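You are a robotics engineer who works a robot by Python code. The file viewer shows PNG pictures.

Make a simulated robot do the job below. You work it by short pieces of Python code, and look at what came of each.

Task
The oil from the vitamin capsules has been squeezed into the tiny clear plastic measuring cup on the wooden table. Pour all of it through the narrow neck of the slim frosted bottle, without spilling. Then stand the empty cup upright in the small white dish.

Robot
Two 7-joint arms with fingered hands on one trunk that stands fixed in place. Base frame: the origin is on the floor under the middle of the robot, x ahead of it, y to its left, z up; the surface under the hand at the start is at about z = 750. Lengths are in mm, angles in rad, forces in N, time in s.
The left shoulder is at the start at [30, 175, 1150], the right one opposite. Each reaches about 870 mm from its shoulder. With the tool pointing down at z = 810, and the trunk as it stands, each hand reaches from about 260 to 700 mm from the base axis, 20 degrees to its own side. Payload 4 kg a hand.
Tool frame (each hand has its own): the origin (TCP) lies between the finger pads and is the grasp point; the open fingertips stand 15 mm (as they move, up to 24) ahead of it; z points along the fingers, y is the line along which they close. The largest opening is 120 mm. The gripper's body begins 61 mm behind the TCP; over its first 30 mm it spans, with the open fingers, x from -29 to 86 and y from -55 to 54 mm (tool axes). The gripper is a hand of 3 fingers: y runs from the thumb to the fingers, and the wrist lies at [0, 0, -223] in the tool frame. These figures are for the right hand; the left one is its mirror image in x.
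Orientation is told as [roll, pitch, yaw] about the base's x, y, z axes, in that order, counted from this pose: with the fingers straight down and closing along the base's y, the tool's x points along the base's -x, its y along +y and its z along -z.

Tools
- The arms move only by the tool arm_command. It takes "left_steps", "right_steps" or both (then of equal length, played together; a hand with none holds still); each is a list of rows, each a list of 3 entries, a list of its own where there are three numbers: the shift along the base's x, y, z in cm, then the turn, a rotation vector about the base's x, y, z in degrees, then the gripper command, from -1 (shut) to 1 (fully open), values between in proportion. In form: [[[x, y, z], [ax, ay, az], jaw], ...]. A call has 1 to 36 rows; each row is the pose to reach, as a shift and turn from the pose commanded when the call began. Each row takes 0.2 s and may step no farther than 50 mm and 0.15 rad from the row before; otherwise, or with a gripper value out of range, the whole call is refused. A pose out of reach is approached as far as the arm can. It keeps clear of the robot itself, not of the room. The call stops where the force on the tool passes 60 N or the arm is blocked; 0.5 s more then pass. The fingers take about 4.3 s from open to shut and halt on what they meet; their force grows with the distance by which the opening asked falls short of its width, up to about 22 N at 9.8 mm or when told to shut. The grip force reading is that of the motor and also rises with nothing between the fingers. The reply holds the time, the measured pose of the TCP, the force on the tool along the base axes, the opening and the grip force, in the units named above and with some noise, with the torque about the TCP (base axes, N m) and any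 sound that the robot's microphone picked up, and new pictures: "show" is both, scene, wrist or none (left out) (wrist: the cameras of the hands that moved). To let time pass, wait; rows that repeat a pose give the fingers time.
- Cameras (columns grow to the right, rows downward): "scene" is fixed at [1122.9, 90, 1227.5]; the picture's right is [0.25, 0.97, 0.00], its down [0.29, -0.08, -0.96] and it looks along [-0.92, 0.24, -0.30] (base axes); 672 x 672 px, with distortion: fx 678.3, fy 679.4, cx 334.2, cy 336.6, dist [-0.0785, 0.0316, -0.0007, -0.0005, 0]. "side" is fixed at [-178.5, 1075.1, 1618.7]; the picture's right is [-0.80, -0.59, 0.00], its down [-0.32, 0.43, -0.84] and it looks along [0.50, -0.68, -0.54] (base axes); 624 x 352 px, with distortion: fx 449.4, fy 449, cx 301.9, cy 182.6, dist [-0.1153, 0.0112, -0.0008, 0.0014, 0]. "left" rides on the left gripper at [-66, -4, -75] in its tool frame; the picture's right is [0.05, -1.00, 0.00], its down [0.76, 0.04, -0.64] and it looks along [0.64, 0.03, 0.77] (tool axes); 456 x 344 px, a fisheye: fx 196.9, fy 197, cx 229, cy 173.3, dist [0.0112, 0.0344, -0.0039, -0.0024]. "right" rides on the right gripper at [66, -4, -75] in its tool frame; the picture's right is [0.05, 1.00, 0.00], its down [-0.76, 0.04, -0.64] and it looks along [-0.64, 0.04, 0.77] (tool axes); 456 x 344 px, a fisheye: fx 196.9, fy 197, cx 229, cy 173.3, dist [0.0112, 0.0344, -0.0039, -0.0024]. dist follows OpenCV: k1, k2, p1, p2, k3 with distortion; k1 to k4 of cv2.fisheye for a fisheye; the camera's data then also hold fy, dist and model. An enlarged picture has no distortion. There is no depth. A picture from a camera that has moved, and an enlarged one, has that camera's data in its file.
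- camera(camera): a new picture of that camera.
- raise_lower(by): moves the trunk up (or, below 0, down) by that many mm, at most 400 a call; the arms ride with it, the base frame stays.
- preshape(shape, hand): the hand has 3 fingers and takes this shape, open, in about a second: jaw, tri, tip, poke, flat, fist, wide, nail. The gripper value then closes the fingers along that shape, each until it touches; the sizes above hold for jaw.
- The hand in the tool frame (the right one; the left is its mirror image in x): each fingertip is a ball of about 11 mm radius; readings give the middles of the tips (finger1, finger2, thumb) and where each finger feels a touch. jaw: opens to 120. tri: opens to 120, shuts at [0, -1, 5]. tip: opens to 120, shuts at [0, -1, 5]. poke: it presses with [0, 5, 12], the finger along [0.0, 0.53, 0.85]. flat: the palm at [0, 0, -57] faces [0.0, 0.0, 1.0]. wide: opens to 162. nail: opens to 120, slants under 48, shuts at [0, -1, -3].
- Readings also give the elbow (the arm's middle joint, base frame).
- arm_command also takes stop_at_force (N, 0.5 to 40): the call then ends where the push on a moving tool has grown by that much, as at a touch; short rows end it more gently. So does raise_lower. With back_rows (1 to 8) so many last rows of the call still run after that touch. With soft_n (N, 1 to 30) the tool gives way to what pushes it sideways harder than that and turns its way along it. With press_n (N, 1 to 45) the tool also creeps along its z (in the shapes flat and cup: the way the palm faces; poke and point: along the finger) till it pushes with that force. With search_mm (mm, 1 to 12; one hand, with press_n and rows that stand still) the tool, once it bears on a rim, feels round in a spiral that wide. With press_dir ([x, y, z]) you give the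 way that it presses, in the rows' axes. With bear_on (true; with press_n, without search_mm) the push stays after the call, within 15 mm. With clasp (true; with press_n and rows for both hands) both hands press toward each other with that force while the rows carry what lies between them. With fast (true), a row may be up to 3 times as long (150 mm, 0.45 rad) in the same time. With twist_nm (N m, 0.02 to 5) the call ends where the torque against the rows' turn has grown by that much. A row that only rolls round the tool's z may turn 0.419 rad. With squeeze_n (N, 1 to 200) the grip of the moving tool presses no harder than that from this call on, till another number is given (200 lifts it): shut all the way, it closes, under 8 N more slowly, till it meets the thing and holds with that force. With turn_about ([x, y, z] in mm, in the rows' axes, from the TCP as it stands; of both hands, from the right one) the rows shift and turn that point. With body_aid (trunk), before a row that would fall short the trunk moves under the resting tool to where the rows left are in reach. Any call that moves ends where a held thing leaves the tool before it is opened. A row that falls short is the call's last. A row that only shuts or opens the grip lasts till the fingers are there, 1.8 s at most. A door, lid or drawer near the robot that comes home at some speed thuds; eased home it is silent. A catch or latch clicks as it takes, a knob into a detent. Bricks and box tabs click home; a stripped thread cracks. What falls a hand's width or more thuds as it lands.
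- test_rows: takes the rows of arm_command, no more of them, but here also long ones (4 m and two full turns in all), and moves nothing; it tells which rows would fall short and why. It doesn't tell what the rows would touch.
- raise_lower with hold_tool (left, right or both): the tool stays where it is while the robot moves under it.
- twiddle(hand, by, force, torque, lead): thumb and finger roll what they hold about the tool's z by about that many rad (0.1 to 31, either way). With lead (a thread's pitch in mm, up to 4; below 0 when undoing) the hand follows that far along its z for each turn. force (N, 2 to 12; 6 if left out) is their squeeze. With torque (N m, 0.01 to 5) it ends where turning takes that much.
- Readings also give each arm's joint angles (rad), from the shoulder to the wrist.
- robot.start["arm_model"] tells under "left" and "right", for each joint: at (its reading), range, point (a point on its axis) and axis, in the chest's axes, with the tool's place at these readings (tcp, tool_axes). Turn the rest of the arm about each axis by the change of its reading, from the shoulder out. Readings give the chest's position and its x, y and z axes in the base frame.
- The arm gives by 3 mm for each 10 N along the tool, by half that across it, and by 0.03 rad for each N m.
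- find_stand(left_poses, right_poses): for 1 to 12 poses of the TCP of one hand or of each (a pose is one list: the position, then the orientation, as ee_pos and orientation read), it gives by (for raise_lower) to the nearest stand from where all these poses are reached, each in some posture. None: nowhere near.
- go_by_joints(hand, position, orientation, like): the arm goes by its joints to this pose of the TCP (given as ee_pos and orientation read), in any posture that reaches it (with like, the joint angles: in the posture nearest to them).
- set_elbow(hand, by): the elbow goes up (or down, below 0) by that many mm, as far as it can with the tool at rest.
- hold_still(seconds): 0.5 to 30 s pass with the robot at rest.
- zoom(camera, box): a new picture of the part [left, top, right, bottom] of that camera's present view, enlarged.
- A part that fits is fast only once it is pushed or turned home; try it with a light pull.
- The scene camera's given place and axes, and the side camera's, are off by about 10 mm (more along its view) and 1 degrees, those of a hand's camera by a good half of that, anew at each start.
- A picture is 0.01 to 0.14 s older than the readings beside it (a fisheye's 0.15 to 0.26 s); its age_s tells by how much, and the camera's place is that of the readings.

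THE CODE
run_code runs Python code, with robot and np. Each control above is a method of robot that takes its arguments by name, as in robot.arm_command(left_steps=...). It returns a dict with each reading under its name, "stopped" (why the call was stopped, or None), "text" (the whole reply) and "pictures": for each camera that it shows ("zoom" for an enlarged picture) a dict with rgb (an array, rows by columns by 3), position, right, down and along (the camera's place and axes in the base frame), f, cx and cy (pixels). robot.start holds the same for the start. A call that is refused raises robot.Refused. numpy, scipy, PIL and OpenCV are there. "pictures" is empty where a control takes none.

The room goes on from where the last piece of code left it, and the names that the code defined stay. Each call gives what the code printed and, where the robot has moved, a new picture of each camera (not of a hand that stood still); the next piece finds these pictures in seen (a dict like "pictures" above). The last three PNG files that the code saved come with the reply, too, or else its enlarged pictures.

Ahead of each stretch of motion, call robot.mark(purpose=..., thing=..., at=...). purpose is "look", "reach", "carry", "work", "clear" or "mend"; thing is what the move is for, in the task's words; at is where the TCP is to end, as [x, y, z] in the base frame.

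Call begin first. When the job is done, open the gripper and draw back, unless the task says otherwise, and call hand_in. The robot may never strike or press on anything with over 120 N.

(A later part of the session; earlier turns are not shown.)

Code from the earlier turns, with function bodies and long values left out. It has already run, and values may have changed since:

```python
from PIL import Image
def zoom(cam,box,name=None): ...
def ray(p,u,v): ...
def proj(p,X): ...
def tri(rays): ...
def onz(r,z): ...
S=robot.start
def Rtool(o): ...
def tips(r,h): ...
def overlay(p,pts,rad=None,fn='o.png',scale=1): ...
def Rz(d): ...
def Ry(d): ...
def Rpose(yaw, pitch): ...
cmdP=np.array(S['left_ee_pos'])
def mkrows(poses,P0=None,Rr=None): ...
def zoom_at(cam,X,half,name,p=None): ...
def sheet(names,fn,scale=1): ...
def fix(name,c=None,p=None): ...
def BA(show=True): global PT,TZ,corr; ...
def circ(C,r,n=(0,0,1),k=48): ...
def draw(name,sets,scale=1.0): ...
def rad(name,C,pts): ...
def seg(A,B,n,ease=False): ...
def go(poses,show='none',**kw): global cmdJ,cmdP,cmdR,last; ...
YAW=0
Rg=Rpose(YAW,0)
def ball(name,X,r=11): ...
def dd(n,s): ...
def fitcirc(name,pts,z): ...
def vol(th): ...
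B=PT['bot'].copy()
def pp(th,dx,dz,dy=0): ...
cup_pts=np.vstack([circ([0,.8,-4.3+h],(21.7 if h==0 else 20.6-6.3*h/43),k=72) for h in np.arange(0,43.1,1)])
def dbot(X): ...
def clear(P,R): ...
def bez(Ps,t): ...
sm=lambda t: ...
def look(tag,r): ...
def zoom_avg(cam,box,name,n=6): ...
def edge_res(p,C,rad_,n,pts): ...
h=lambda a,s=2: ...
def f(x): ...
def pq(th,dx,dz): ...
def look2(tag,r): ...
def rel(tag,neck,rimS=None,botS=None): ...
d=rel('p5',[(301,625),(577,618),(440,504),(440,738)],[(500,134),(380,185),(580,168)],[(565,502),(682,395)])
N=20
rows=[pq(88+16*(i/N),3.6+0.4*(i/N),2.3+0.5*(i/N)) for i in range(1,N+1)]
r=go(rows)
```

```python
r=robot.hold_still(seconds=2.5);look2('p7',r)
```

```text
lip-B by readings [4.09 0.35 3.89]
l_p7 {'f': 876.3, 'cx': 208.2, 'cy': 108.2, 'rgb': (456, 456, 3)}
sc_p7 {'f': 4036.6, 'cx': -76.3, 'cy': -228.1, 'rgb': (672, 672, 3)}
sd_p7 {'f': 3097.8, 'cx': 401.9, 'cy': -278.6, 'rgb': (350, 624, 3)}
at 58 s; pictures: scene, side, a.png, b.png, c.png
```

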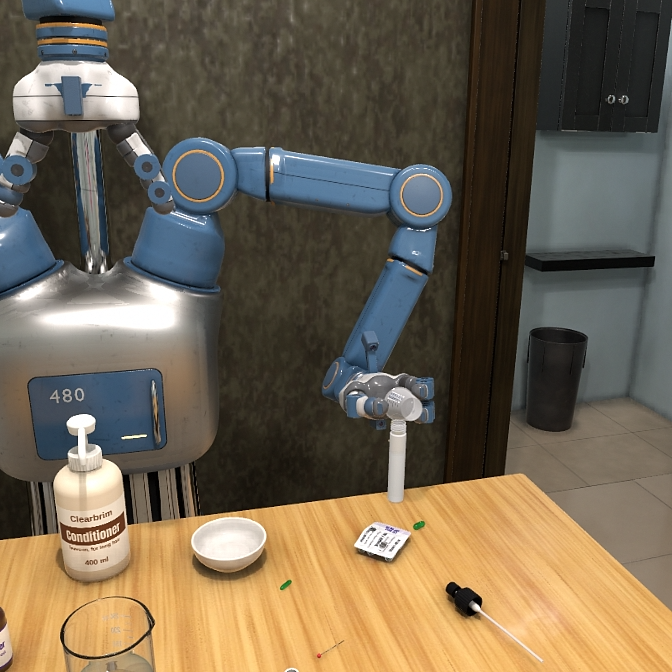

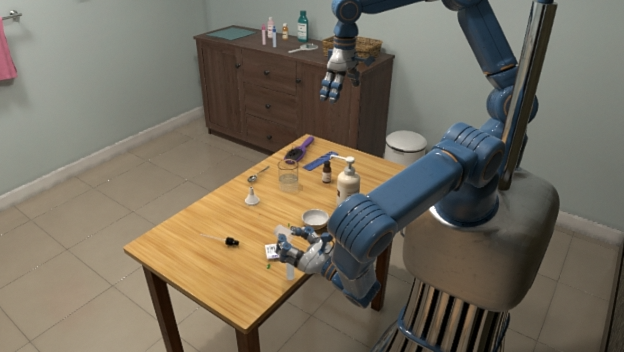

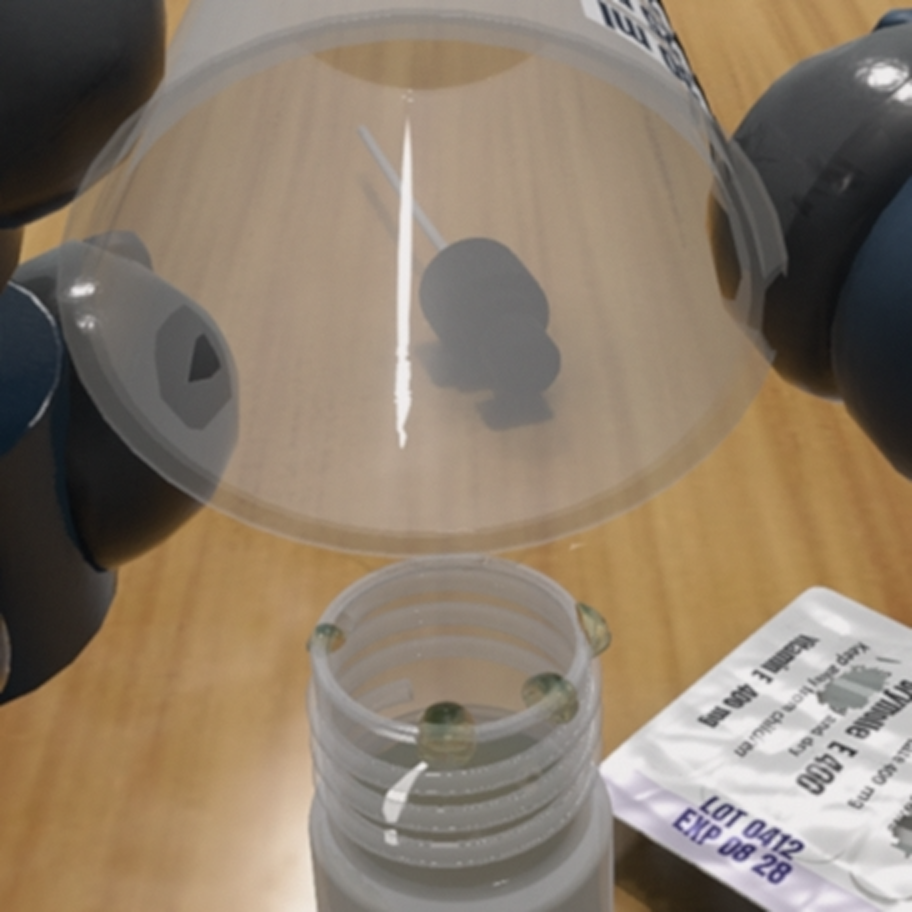

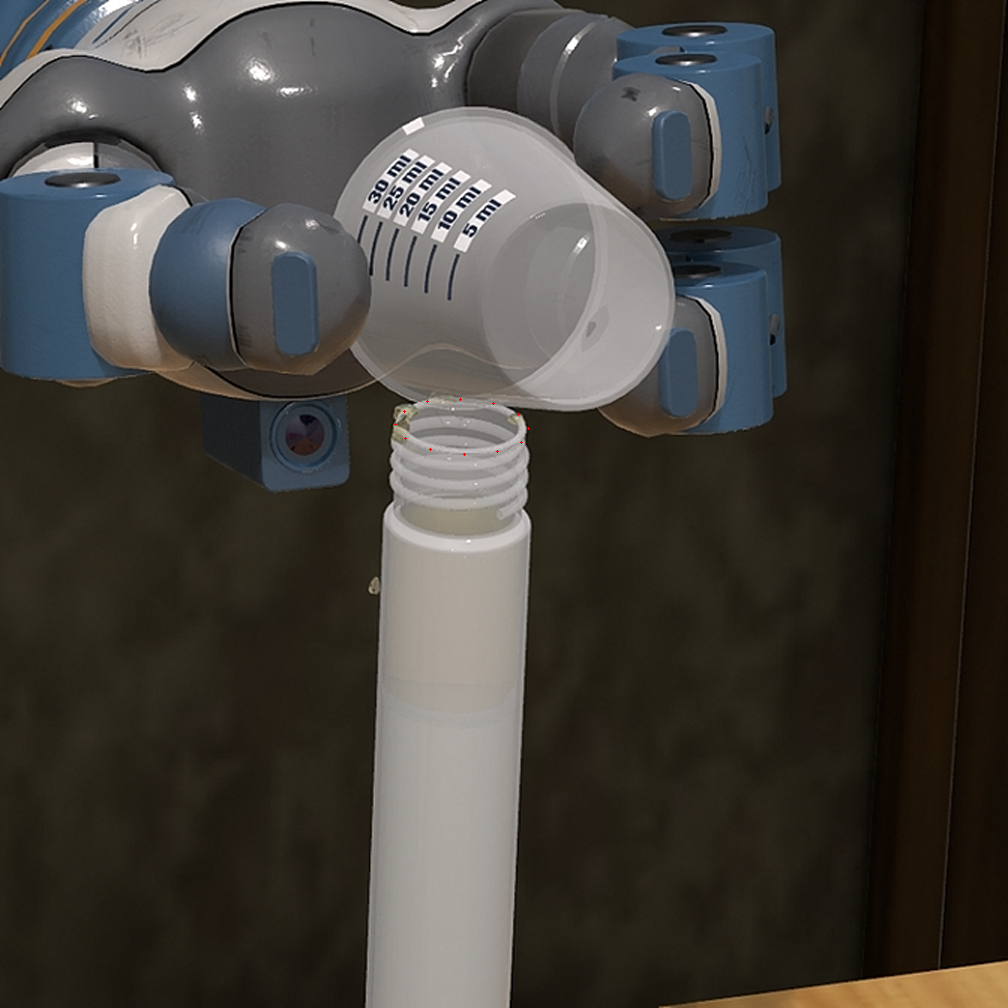

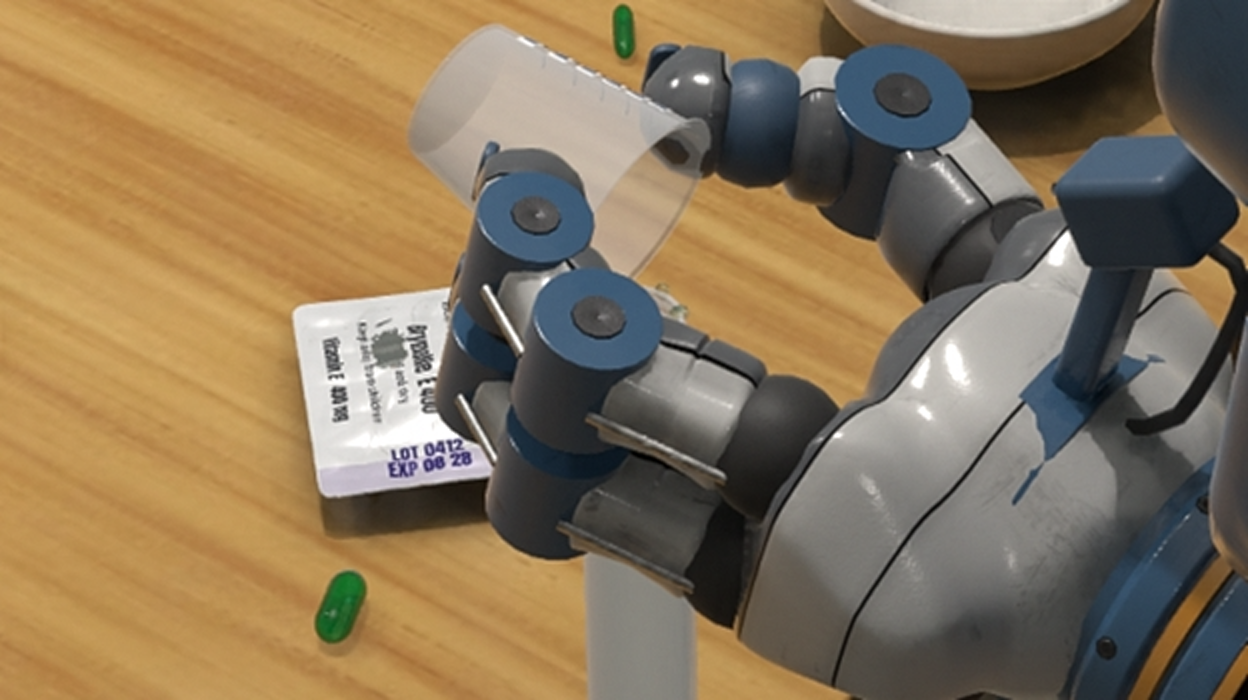

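```python
D=PT['dish'].copy()
print('dish floor',tri([ray(fix('sc_dish'),343,381),ray(fix('l_dish'),660-456,118)]), onz(ray(fix('sc_dish'),352,311),757)-D)
Pd=np.array([D[0],D[1]-0.9,812.])
N=30
P0=cmdP.copy()
from scipy.interpolate import CubicSpline
ts=[0,.2,.42,.64,.84,1]
W=np.array([P0,[390,379,912],[440,352,908],[458,250,868],[453,164,842],Pd])
cs=CubicSpline(ts,W,bc_type='clamped')
def ang(t): return 104*(1-sm(np.clip(t/.8,0,1)))
back=[(cs(i/N),Rpose(YAW,ang(i/N)),-1.0) for i in range(1,N+1)]
rimD=circ(D,41,k=90)
trr=tips(S,'right')
for i,p in enumerate(back):
    X=p[0]+cup_pts[::3]@p[1].T;w=p[0]+p[1]@[0,0,-223]
    print(p[0],round(ang((i+1)/N)),clear(p[0],p[1]),'dish',round(float(np.linalg.norm(X[:,None]-rimD,axis=2).min())),'wrist-rtips',round(float(np.linalg.norm(trr-w,axis=1).min())),'w-sh',round(float(np.linalg.norm(w-[30,175,1150]))))
print(robot.test_rows(left_steps=mkrows(back+[(Pd-[0,0,16],Rg,-1),(Pd+[0,0,30],Rg,-1),(Pd+[0,80,70],Rg,-1)]))['text'])
```

```text
dish floor (array([453.26, 150.46, 758.7 ]), [0.6, 0.6]) [-23.26   4.54 -21.11]
[374.8  379.27 887.87] 103 (4.4, 10.6) dish 208 wrist-rtips 502 w-sh 396
[375.86 379.4  891.35] 102 (7.9, 12.9) dish 210 wrist-rtips 496 w-sh 389
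[377.77 379.52 896.24] 100 (12.8, 16.6) dish 212 wrist-rtips 487 w-sh 378
[380.68 379.54 901.8 ] 96 (18.4, 21.2) dish 214 wrist-rtips 476 w-sh 364
[384.71 379.4  907.3 ] 92 (24.1, 25.7) dish 216 wrist-rtips 463 w-sh 350
[390. 379. 912.] 88 (29.3, 30.0) dish 216 wrist-rtips 447 w-sh 336
[396.58 378.23 915.29] 83 (33.9, 33.8) dish 216 wrist-rtips 430 w-sh 324
[404.15 376.78 917.09] 77 (38.0, 37.0) dish 213 wrist-rtips 411 w-sh 314
[412.28 374.33 917.48] 71 (42.0, 39.5) dish 209 wrist-rtips 391 w-sh 308
[420.58 370.54 916.5 ] 65 (45.8, 41.4) dish 203 wrist-rtips 370 w-sh 305
[428.64 365.08 914.21] 58 (49.8, 42.6) dish 195 wrist-rtips 347 w-sh 306
[436.04 357.6  910.69] 52 (54.0, 43.4) dish 186 wrist-rtips 324 w-sh 311
[442.39 347.77 905.98] 46 (58.9, 43.4) dish 173 wrist-rtips 300 w-sh 319
[447.5  335.59 900.28] 39 (64.9, 43.5) dish 159 wrist-rtips 275 w-sh 329
[451.46 321.45 893.92] 33 (72.6, 45.2) dish 143 wrist-rtips 251 w-sh 341
[454.38 305.75 887.26] 27 (82.1, 49.7) dish 125 wrist-rtips 227 w-sh 355
[456.37 288.93 880.64] 21 (93.6, 57.3) dish 107 wrist-rtips 204 w-sh 369
[457.54 271.39 874.43] 16 (106.6, 67.6) dish 89 wrist-rtips 183 w-sh 383
[457.99 253.56 868.97] 12 (120.8, 79.9) dish 72 wrist-rtips 165 w-sh 396
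[457.84 235.86 864.54] 8 (135.4, 93.4) dish 57 wrist-rtips 148 w-sh 408
[457.22 218.75 860.87] 4 (149.9, 107.3) dish 46 wrist-rtips 135 w-sh 418
[456.3  202.7  857.43] 2 (163.6, 120.7) dish 40 wrist-rtips 124 w-sh 425
[455.21 188.19 853.72] 1 (176.1, 133.0) dish 37 wrist-rtips 114 w-sh 430
[454.12 175.68 849.2 ] 0 (187.1, 143.6) dish 32 wrist-rtips 109 w-sh 431
[453.16 165.66 843.37] 0 (196.0, 152.0) dish 29 wrist-rtips 107 w-sh 431
[452.48 158.52 835.86] 0 (202.5, 157.9) dish 26 wrist-rtips 110 w-sh 433
[452.06 153.96 827.56] 0 (206.6, 161.8) dish 25 wrist-rtips 115 w-sh 434
[451.85 151.42 819.86] 0 (208.9, 164.1) dish 26 wrist-rtips 121 w-sh 436
[451.77 150.32 814.2 ] 0 (210.0, 165.1) dish 26 wrist-rtips 126 w-sh 437
[451.76 150.08 812.  ] 0 (210.2, 165.3) dish 26 wrist-rtips 128 w-sh 438
every row is in reach
left fingertips at the last pose, as now bent (base frame): [[467.0, 257.0, 878.0], [436.0, 256.0, 878.0], [451.0, 203.0, 880.0]]
at 58 s; pictures: scene, side
```

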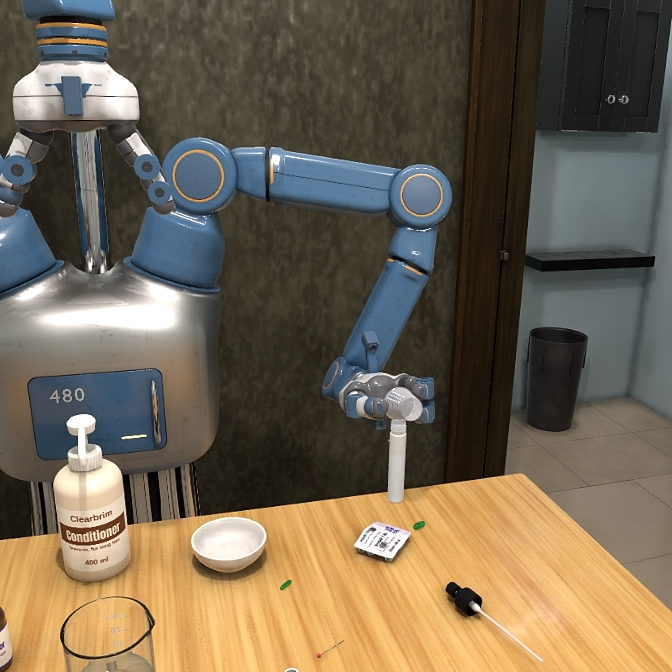

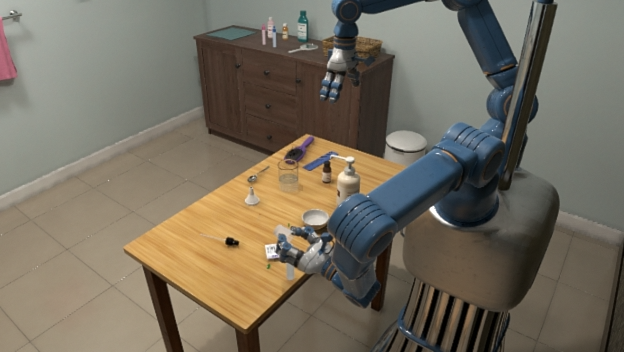

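```python
W=np.array([P0,[390,379,912],[440,352,906],[458,250,860],[453,164,836],Pd])
cs=CubicSpline(ts,W,bc_type='clamped');N=28
back=[(cs(i/N),Rpose(YAW,ang(i/N)),-1.0) for i in range(1,N+1)]
assert min(min(clear(p[0],p[1])) for p in back[3:])>15
robot.mark(purpose='carry',thing='empty measuring cup, to the small white dish',at=[float(Pd[0]),float(Pd[1]),797.5])
r=go(back)
P=np.array(r['left_ee_pos']);R=Rtool(r['left_orientation'])
sets=[P+circ([0.5,.8,-3.8],21.7)@R.T,circ(D,42.3,k=24),P+circ([0.5,.8,39],14.3)@R.T,circ(np.r_[D[:2],758],23,k=24)]
zoom('left',[150,80,310,240],'l_d');zoom_at('scene',D+[0,0,12],60,'sc_d');zoom_at('side',D+[0,0,12],52,'sd_d')
Image.fromarray(draw('l_d',sets,2)).save('a.png');Image.fromarray(draw('sc_d',sets,1.5)).save('b.png');Image.fromarray(draw('sd_d',sets,2)).save('c.png')
```

```text
clock: 65.2
left_ee_pos: [450.1, 150.3, 811.4]
left_orientation: [0.001, -0.006, -0.001]
left_contact_force: [0.3, 0.9, -0.6]
left_ft_torque: [0.02, 0.0, 0.01]
left_opening: 30.7
left_gripper_force: 4.4
left_shape: jaw
left_fingertips: [[-15.3, 27.0, 4.9], [15.0, 26.2, 5.1], [0.0, -27.5, 3.0]]
left_touch: [[-12.2, 19.1, 2.6], [10.6, 18.1, 4.3], [-0.1, -18.4, 1.7]]
left_joint angles: [0.187, 0.962, 0.185, 1.881, 2.021, -0.562, -0.613]
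left_elbow: [317.8, 277.4, 1287.3]
left joints allow a turn about the tool's z of: [2.443, -4.189]
trunk travel left (down, up): [-211.0, 329.0]
chest position: [2.0, -0.5, 1149.1]
chest axes: [[1.0, -0.0001, -0.0004], [0.0001, 1.0, 0.0], [0.0004, 0.0, 1.0]]
stopped None | cmd [451.76 150.08 812.  ]
l_d {'f': 492.1, 'cx': 224.5, 'cy': 269.3, 'rgb': (456, 456, 3)}
sc_d {'f': 3697.4, 'cx': 883.3, 'cy': -739.5, 'rgb': (672, 672, 3)}
sd_d {'f': 2688.4, 'cx': 233.2, 'cy': -13.6, 'rgb': (350, 624, 3)}
at 65 s; pictures: scene, left, side, a.png, b.png, c.png
```

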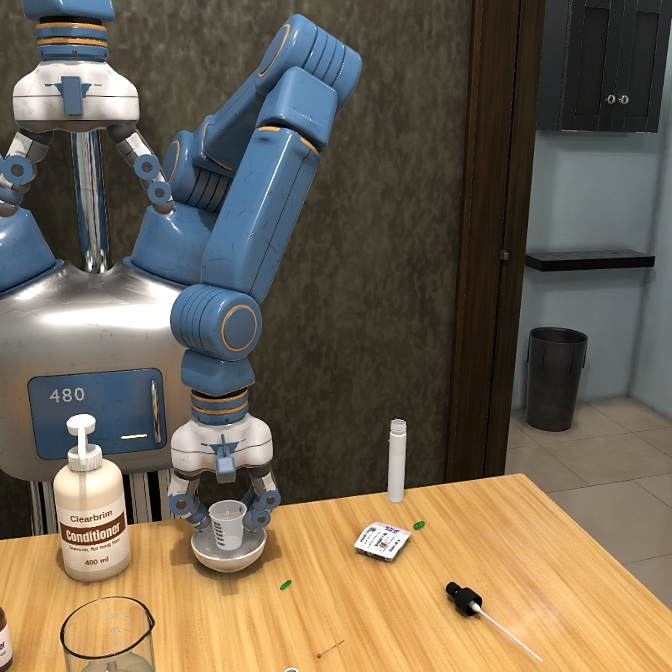

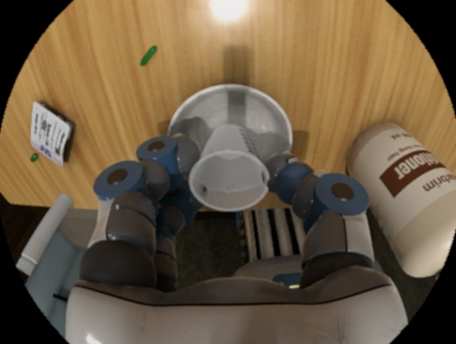

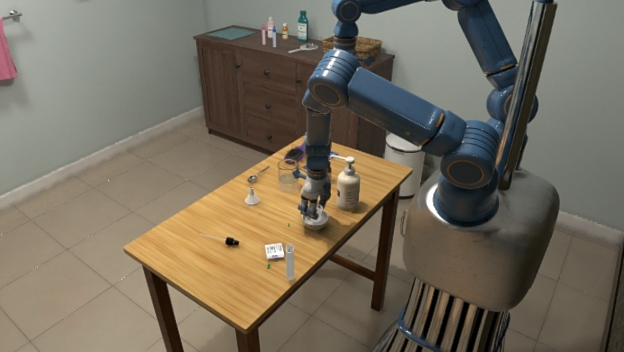

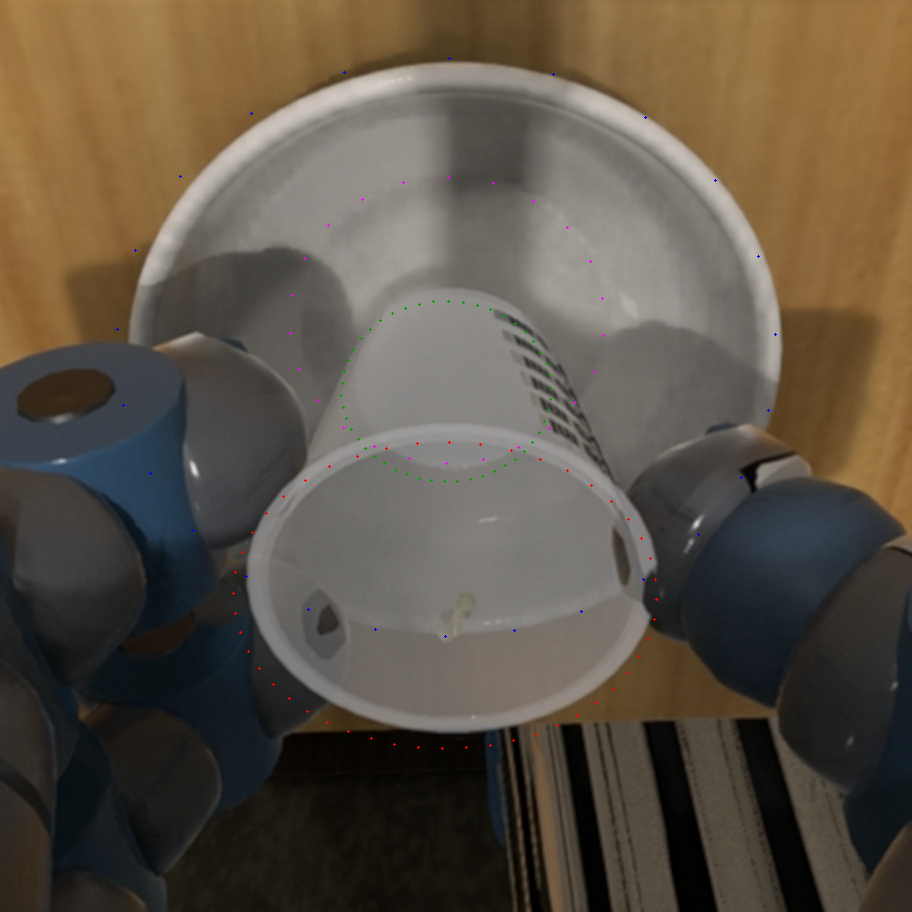

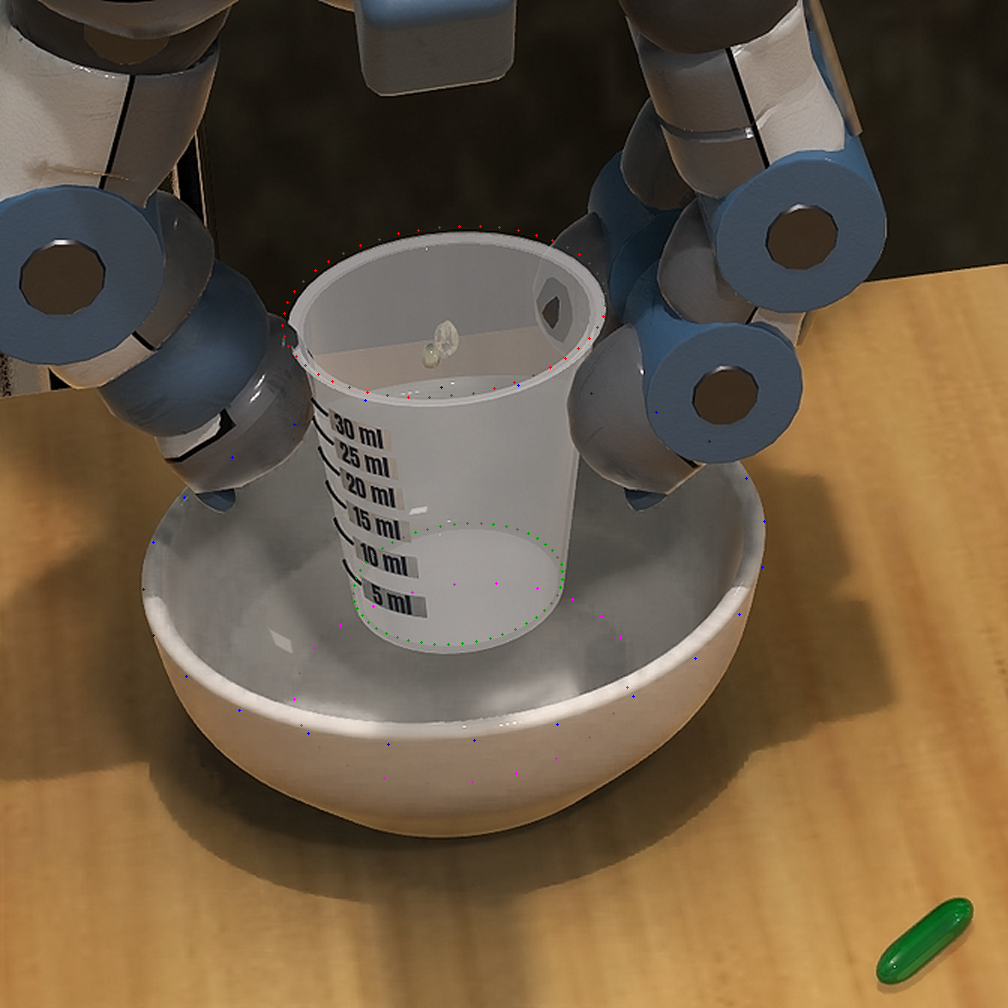

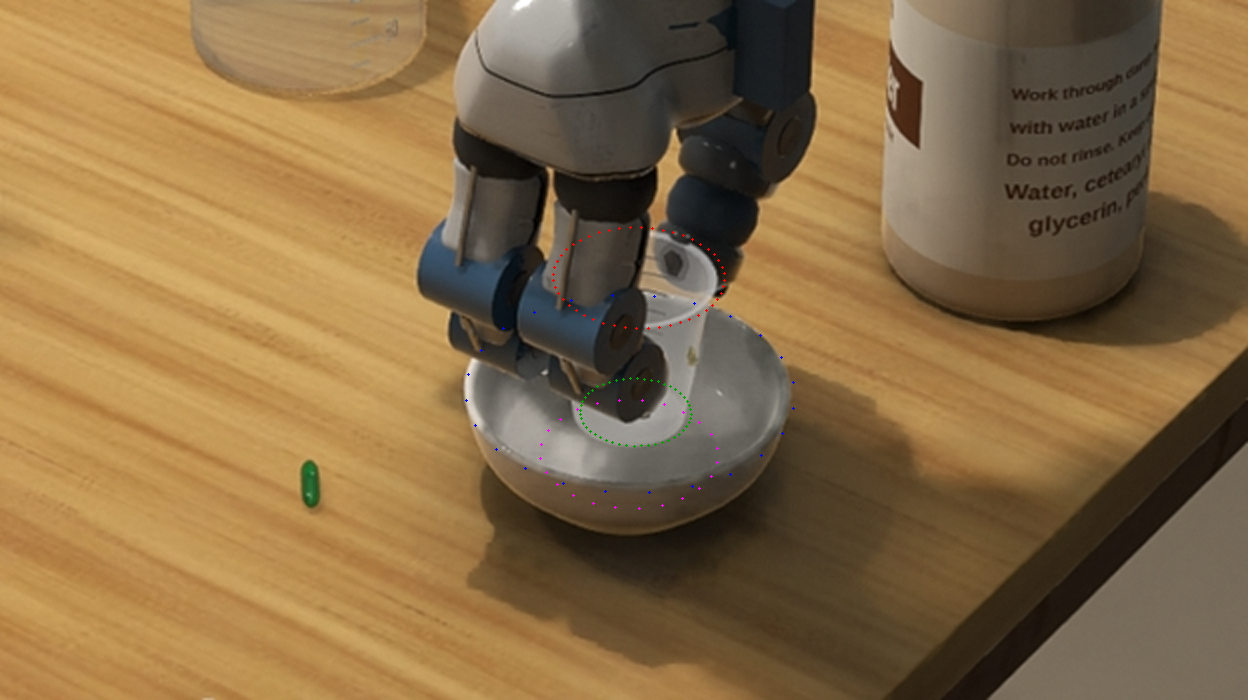

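```python
rows=[(cmdP+[0,0,-d_],Rg,-1.0) for d_ in (3,7,10,11.5,12.4,13.1,13.7,14.3,14.9,15.5,16.1,16.7,17.3)]
r=go(rows,stop_at_force=2.0)
P=np.array(r['left_ee_pos']);R=Rtool(r['left_orientation'])
zoom('left',[150,80,310,240],'l_d');zoom_at('scene',D+[0,0,12],60,'sc_d');zoom_at('side',D+[0,0,12],52,'sd_d')
Image.fromarray(draw('l_d',[],2)).save('a.png');Image.fromarray(draw('sc_d',[],1.5)).save('b.png');Image.fromarray(draw('sd_d',[],2)).save('c.png')
```

```text
clock: 68.7
left_ee_pos: [449.6, 148.7, 796.5]
left_orientation: [0.001, -0.006, -0.001]
left_contact_force: [0.4, -0.2, 1.2]
left_ft_torque: [0.04, -0.03, -0.01]
left_opening: 30.1
left_gripper_force: 5.0
left_shape: jaw
left_fingertips: [[-15.1, 27.9, 5.7], [15.0, 26.2, 5.1], [0.0, -27.5, 3.0]]
left_touch: [[-12.5, 20.2, 4.0], [10.9, 18.6, 3.6], [-0.9, -17.1, 2.0]]
left_joint angles: [0.183, 0.998, 0.166, 1.864, 1.997, -0.543, -0.593]
left_elbow: [323.4, 271.7, 1274.7]
left joints allow a turn about the tool's z of: [2.443, -4.189]
trunk travel left (down, up): [-212.0, 328.0]
chest position: [1.9, -0.5, 1149.1]
chest axes: [[1.0, -0.0001, -0.0003], [0.0001, 1.0, 0.0], [0.0003, 0.0, 1.0]]
stopped in row 13 (left hand): the force on the tool changed by as much as was asked; the commanded pose now lies on the row's line, as far along as the tool got
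stopped stopped in row 13 (left hand): the force on the tool changed by as much as was asked; the commanded pose now lies on the row's line, as far along as the tool got | cmd [451.76 150.08 794.7 ]
l_d {'f': 492.1, 'cx': 224.5, 'cy': 269.3, 'rgb': (456, 456, 3)}
sc_d {'f': 3697.4, 'cx': 883.3, 'cy': -739.5, 'rgb': (672, 672, 3)}
sd_d {'f': 2688.4, 'cx': 233.2, 'cy': -13.6, 'rgb': (350, 624, 3)}
at 69 s; pictures: scene, left, side, a.png, b.png, c.png
```

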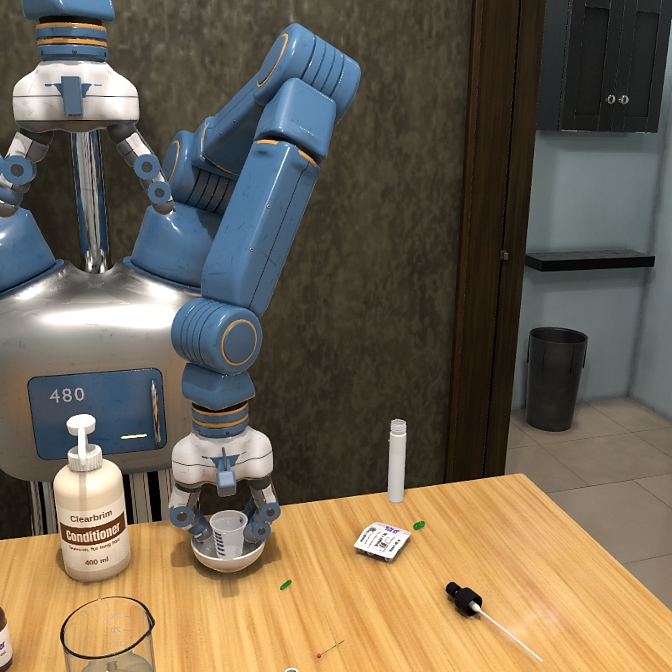

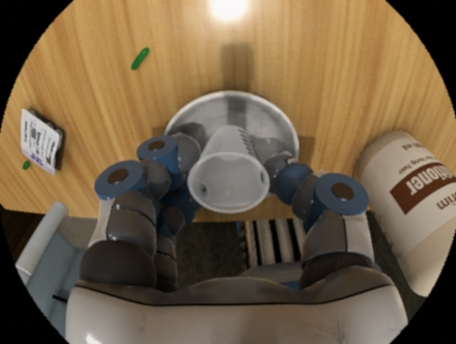

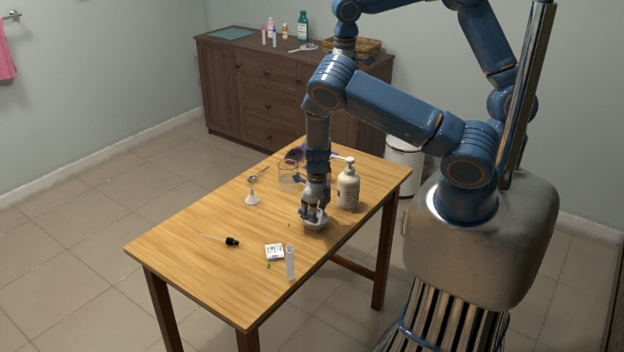

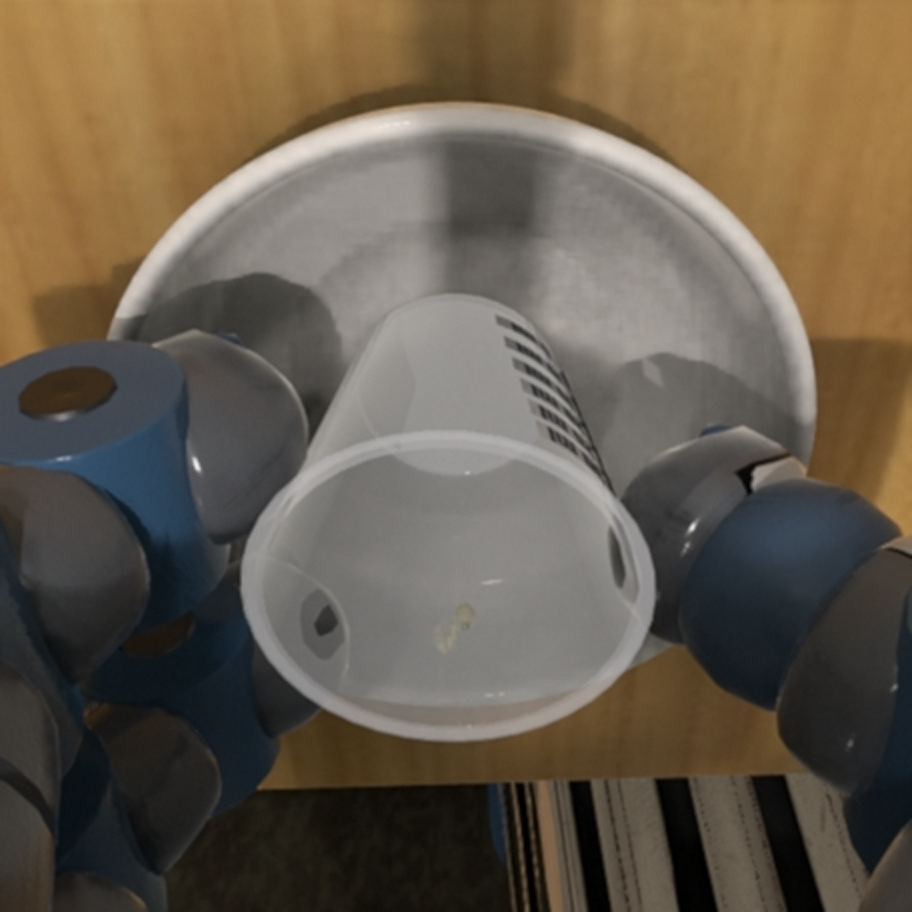

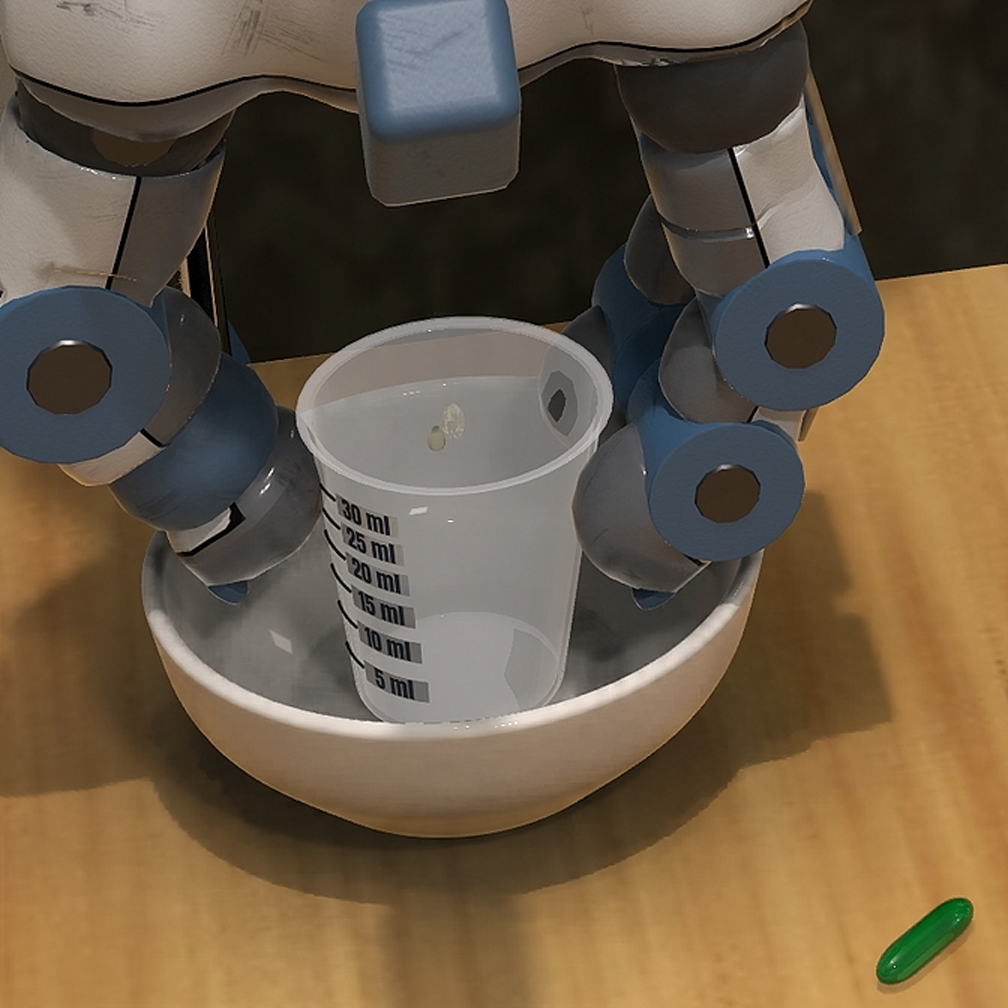

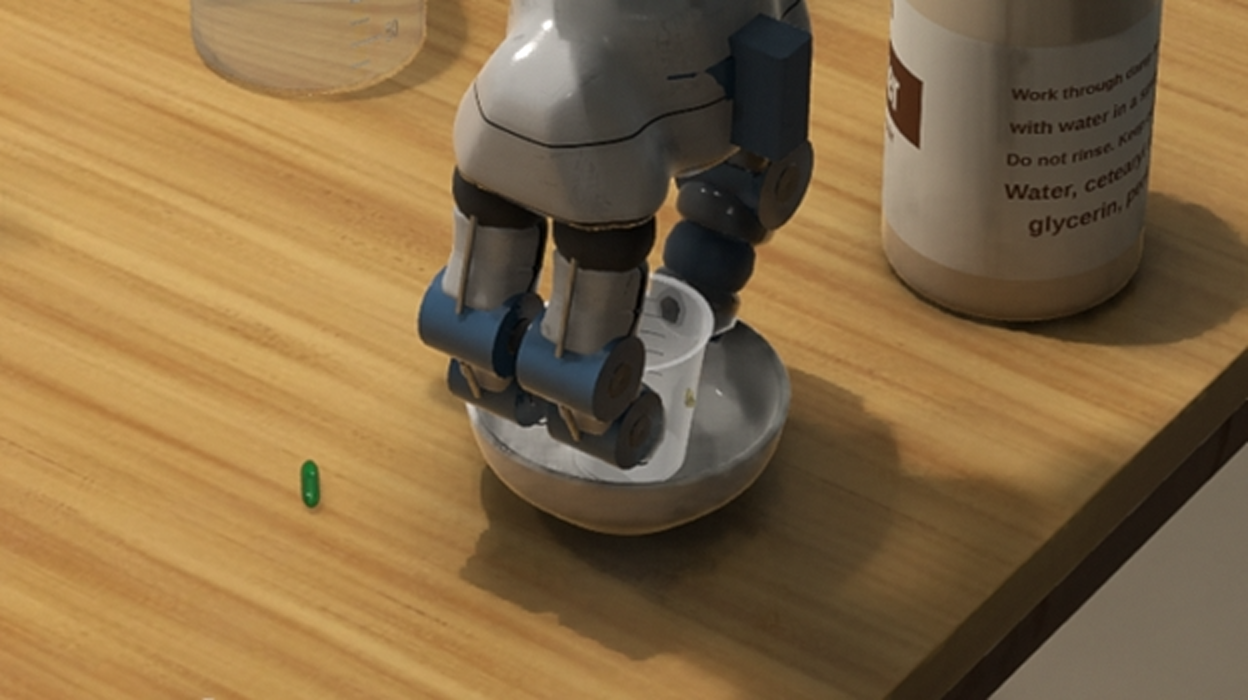

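```python
cmdP=np.array([451.76,150.08,796.8])
End=cmdP+[0,95,135]
robot.mark(purpose='clear',thing='empty measuring cup in the small white dish',at=list(map(float,End)))
way=[(0,0,-.25),(0,2,-.16),(0,4.5,-.07),(0,10,.02),(0,19,.11),(0,31,.2),(3,45,.29),(11,60,.38),(24,76,.47),(40,91,.56),(57,105,.65),(72,117,.74),(84,126,.83),(92,132,.92),(95,135,1.0)]
rows=[(cmdP+[0,y,z],Rg,j) for y,z,j in way]
t=robot.test_rows(left_steps=mkrows(rows))['text'];print(t)
assert 'every row' in t
r=go(rows)
zoom_at('scene',D+[0,0,12],60,'sc_e');zoom_at('side',(D+B)/2-[0,0,25],60,'sd_e');zoom('scene',[342,405,454,517],'sc_e2')
Image.fromarray(draw('sc_e',[],1.3)).save('a.png');Image.fromarray(draw('sd_e',[],2)).save('b.png');sheet(['sc_bot','sc_e2'],'c.png')
```

```text
every row is in reach
left fingertips at the last pose, as now bent (base frame): [[466.0, 272.0, 926.0], [436.0, 271.0, 927.0], [451.0, 218.0, 929.0]]
clock: 73.0
left_ee_pos: [449.2, 245.9, 933.8]
left_orientation: [0.004, 0.0, 0.003]
left_contact_force: [0.7, 0.1, 0.5]
left_ft_torque: [0.0, 0.0, 0.0]
left_opening: 117.4
left_gripper_force: 0.1
left_shape: jaw
left_fingertips: [[-14.9, 70.0, 5.1], [14.8, 69.9, 5.0], [-0.3, -69.7, 3.1]]
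left_joint angles: [0.454, 0.621, 0.386, 1.923, 2.276, -0.791, -1.035]
left_elbow: [232.9, 341.8, 1357.4]
left joints allow a turn about the tool's z of: [2.094, -4.363]
trunk travel left (down, up): [-212.0, 328.0]
chest position: [2.0, -0.5, 1149.1]
chest axes: [[1.0, 0.0, -0.0004], [0.0, 1.0, 0.0], [0.0004, 0.0, 1.0]]
stopped None | cmd [451.76 245.08 931.8 ]
sc_e {'f': 3697.4, 'cx': 883.3, 'cy': -739.5, 'rgb': (672, 672, 3)}
sd_e {'f': 2321.0, 'cx': 306.2, 'cy': -105.2, 'rgb': (350, 624, 3)}
sc_e2 {'f': 4024.6, 'cx': -45.8, 'cy': -405.8, 'rgb': (672, 672, 3)}
at 73 s; pictures: scene, left, side, a.png, b.png, c.png
```

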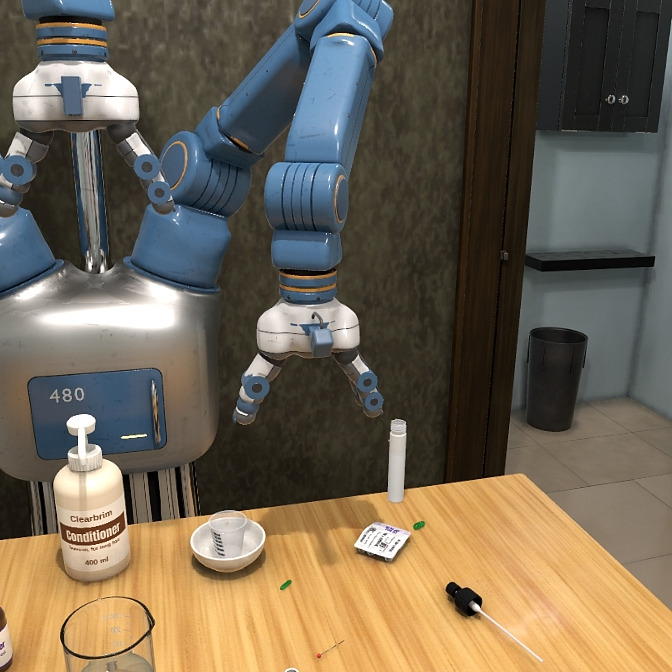

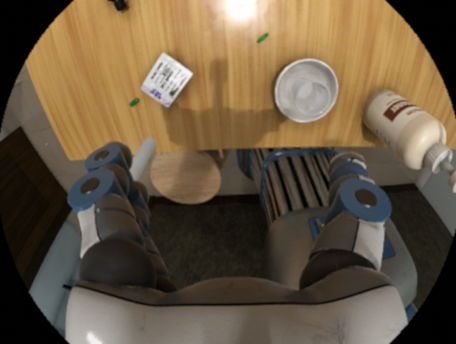

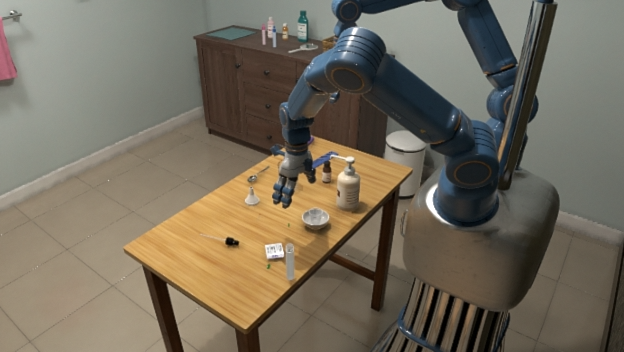

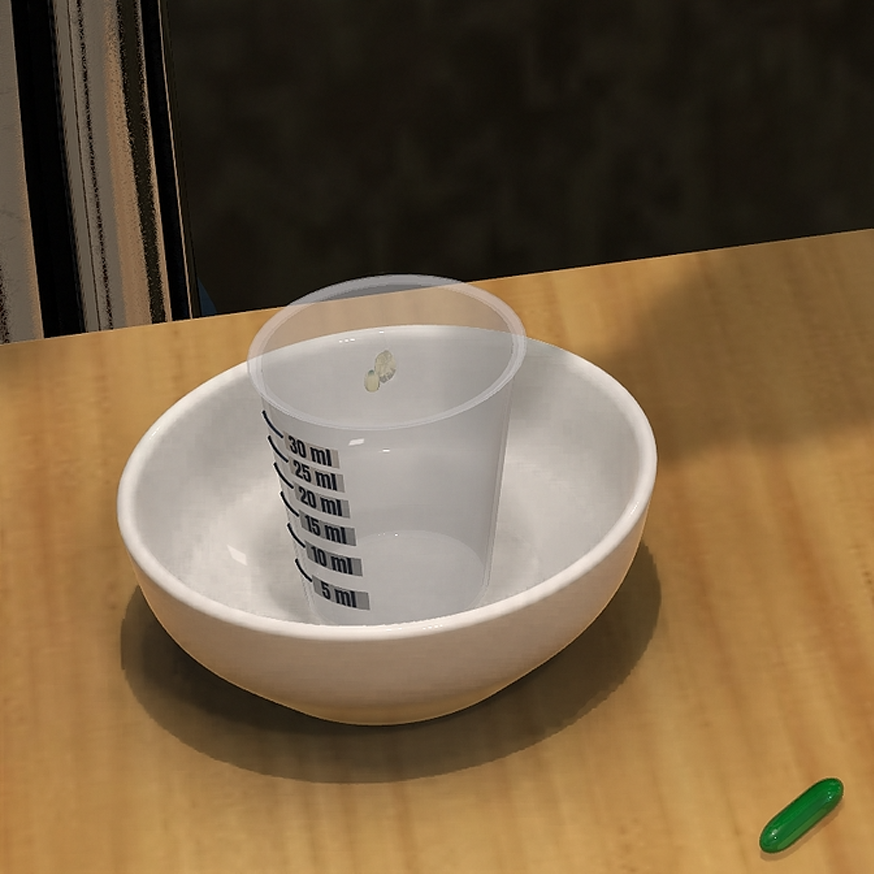

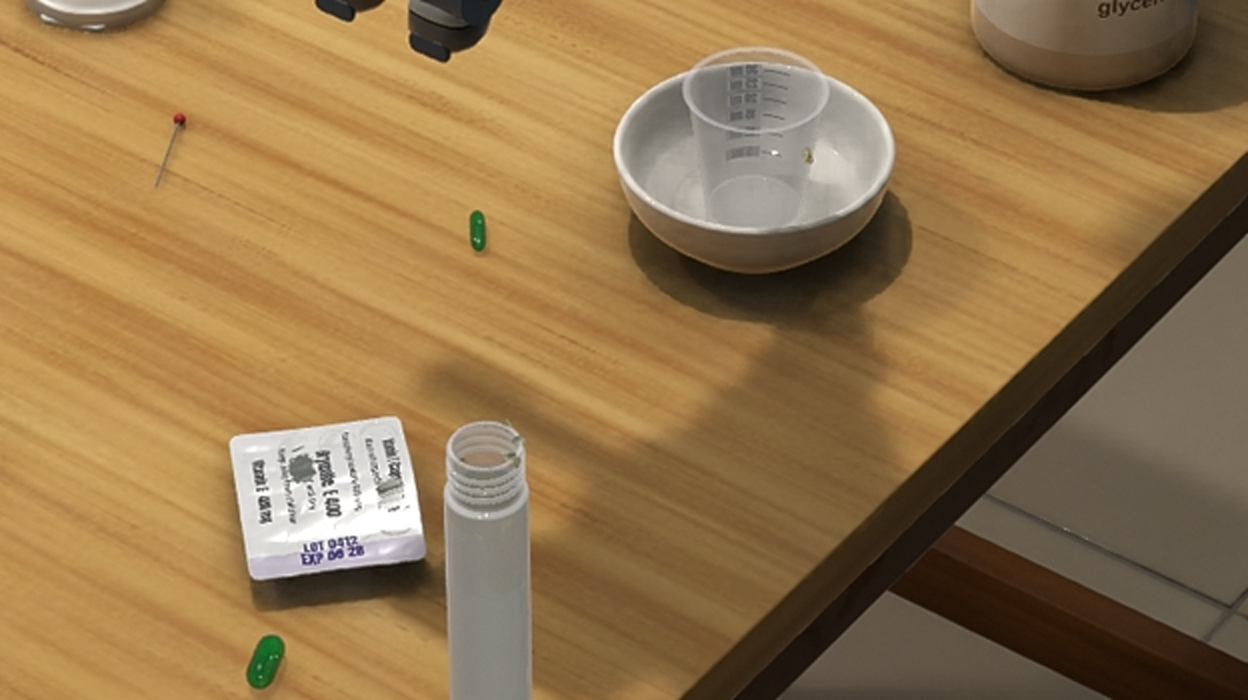

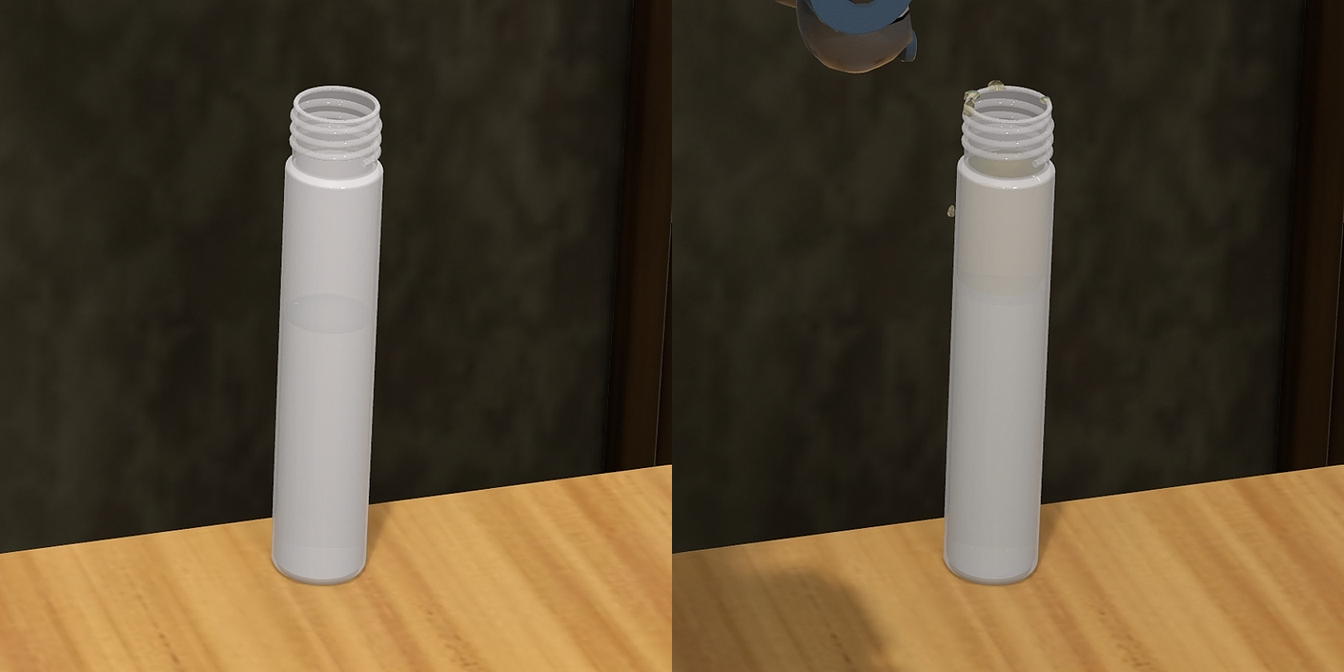

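Request:
hand_in()

```text
Handed in.
```

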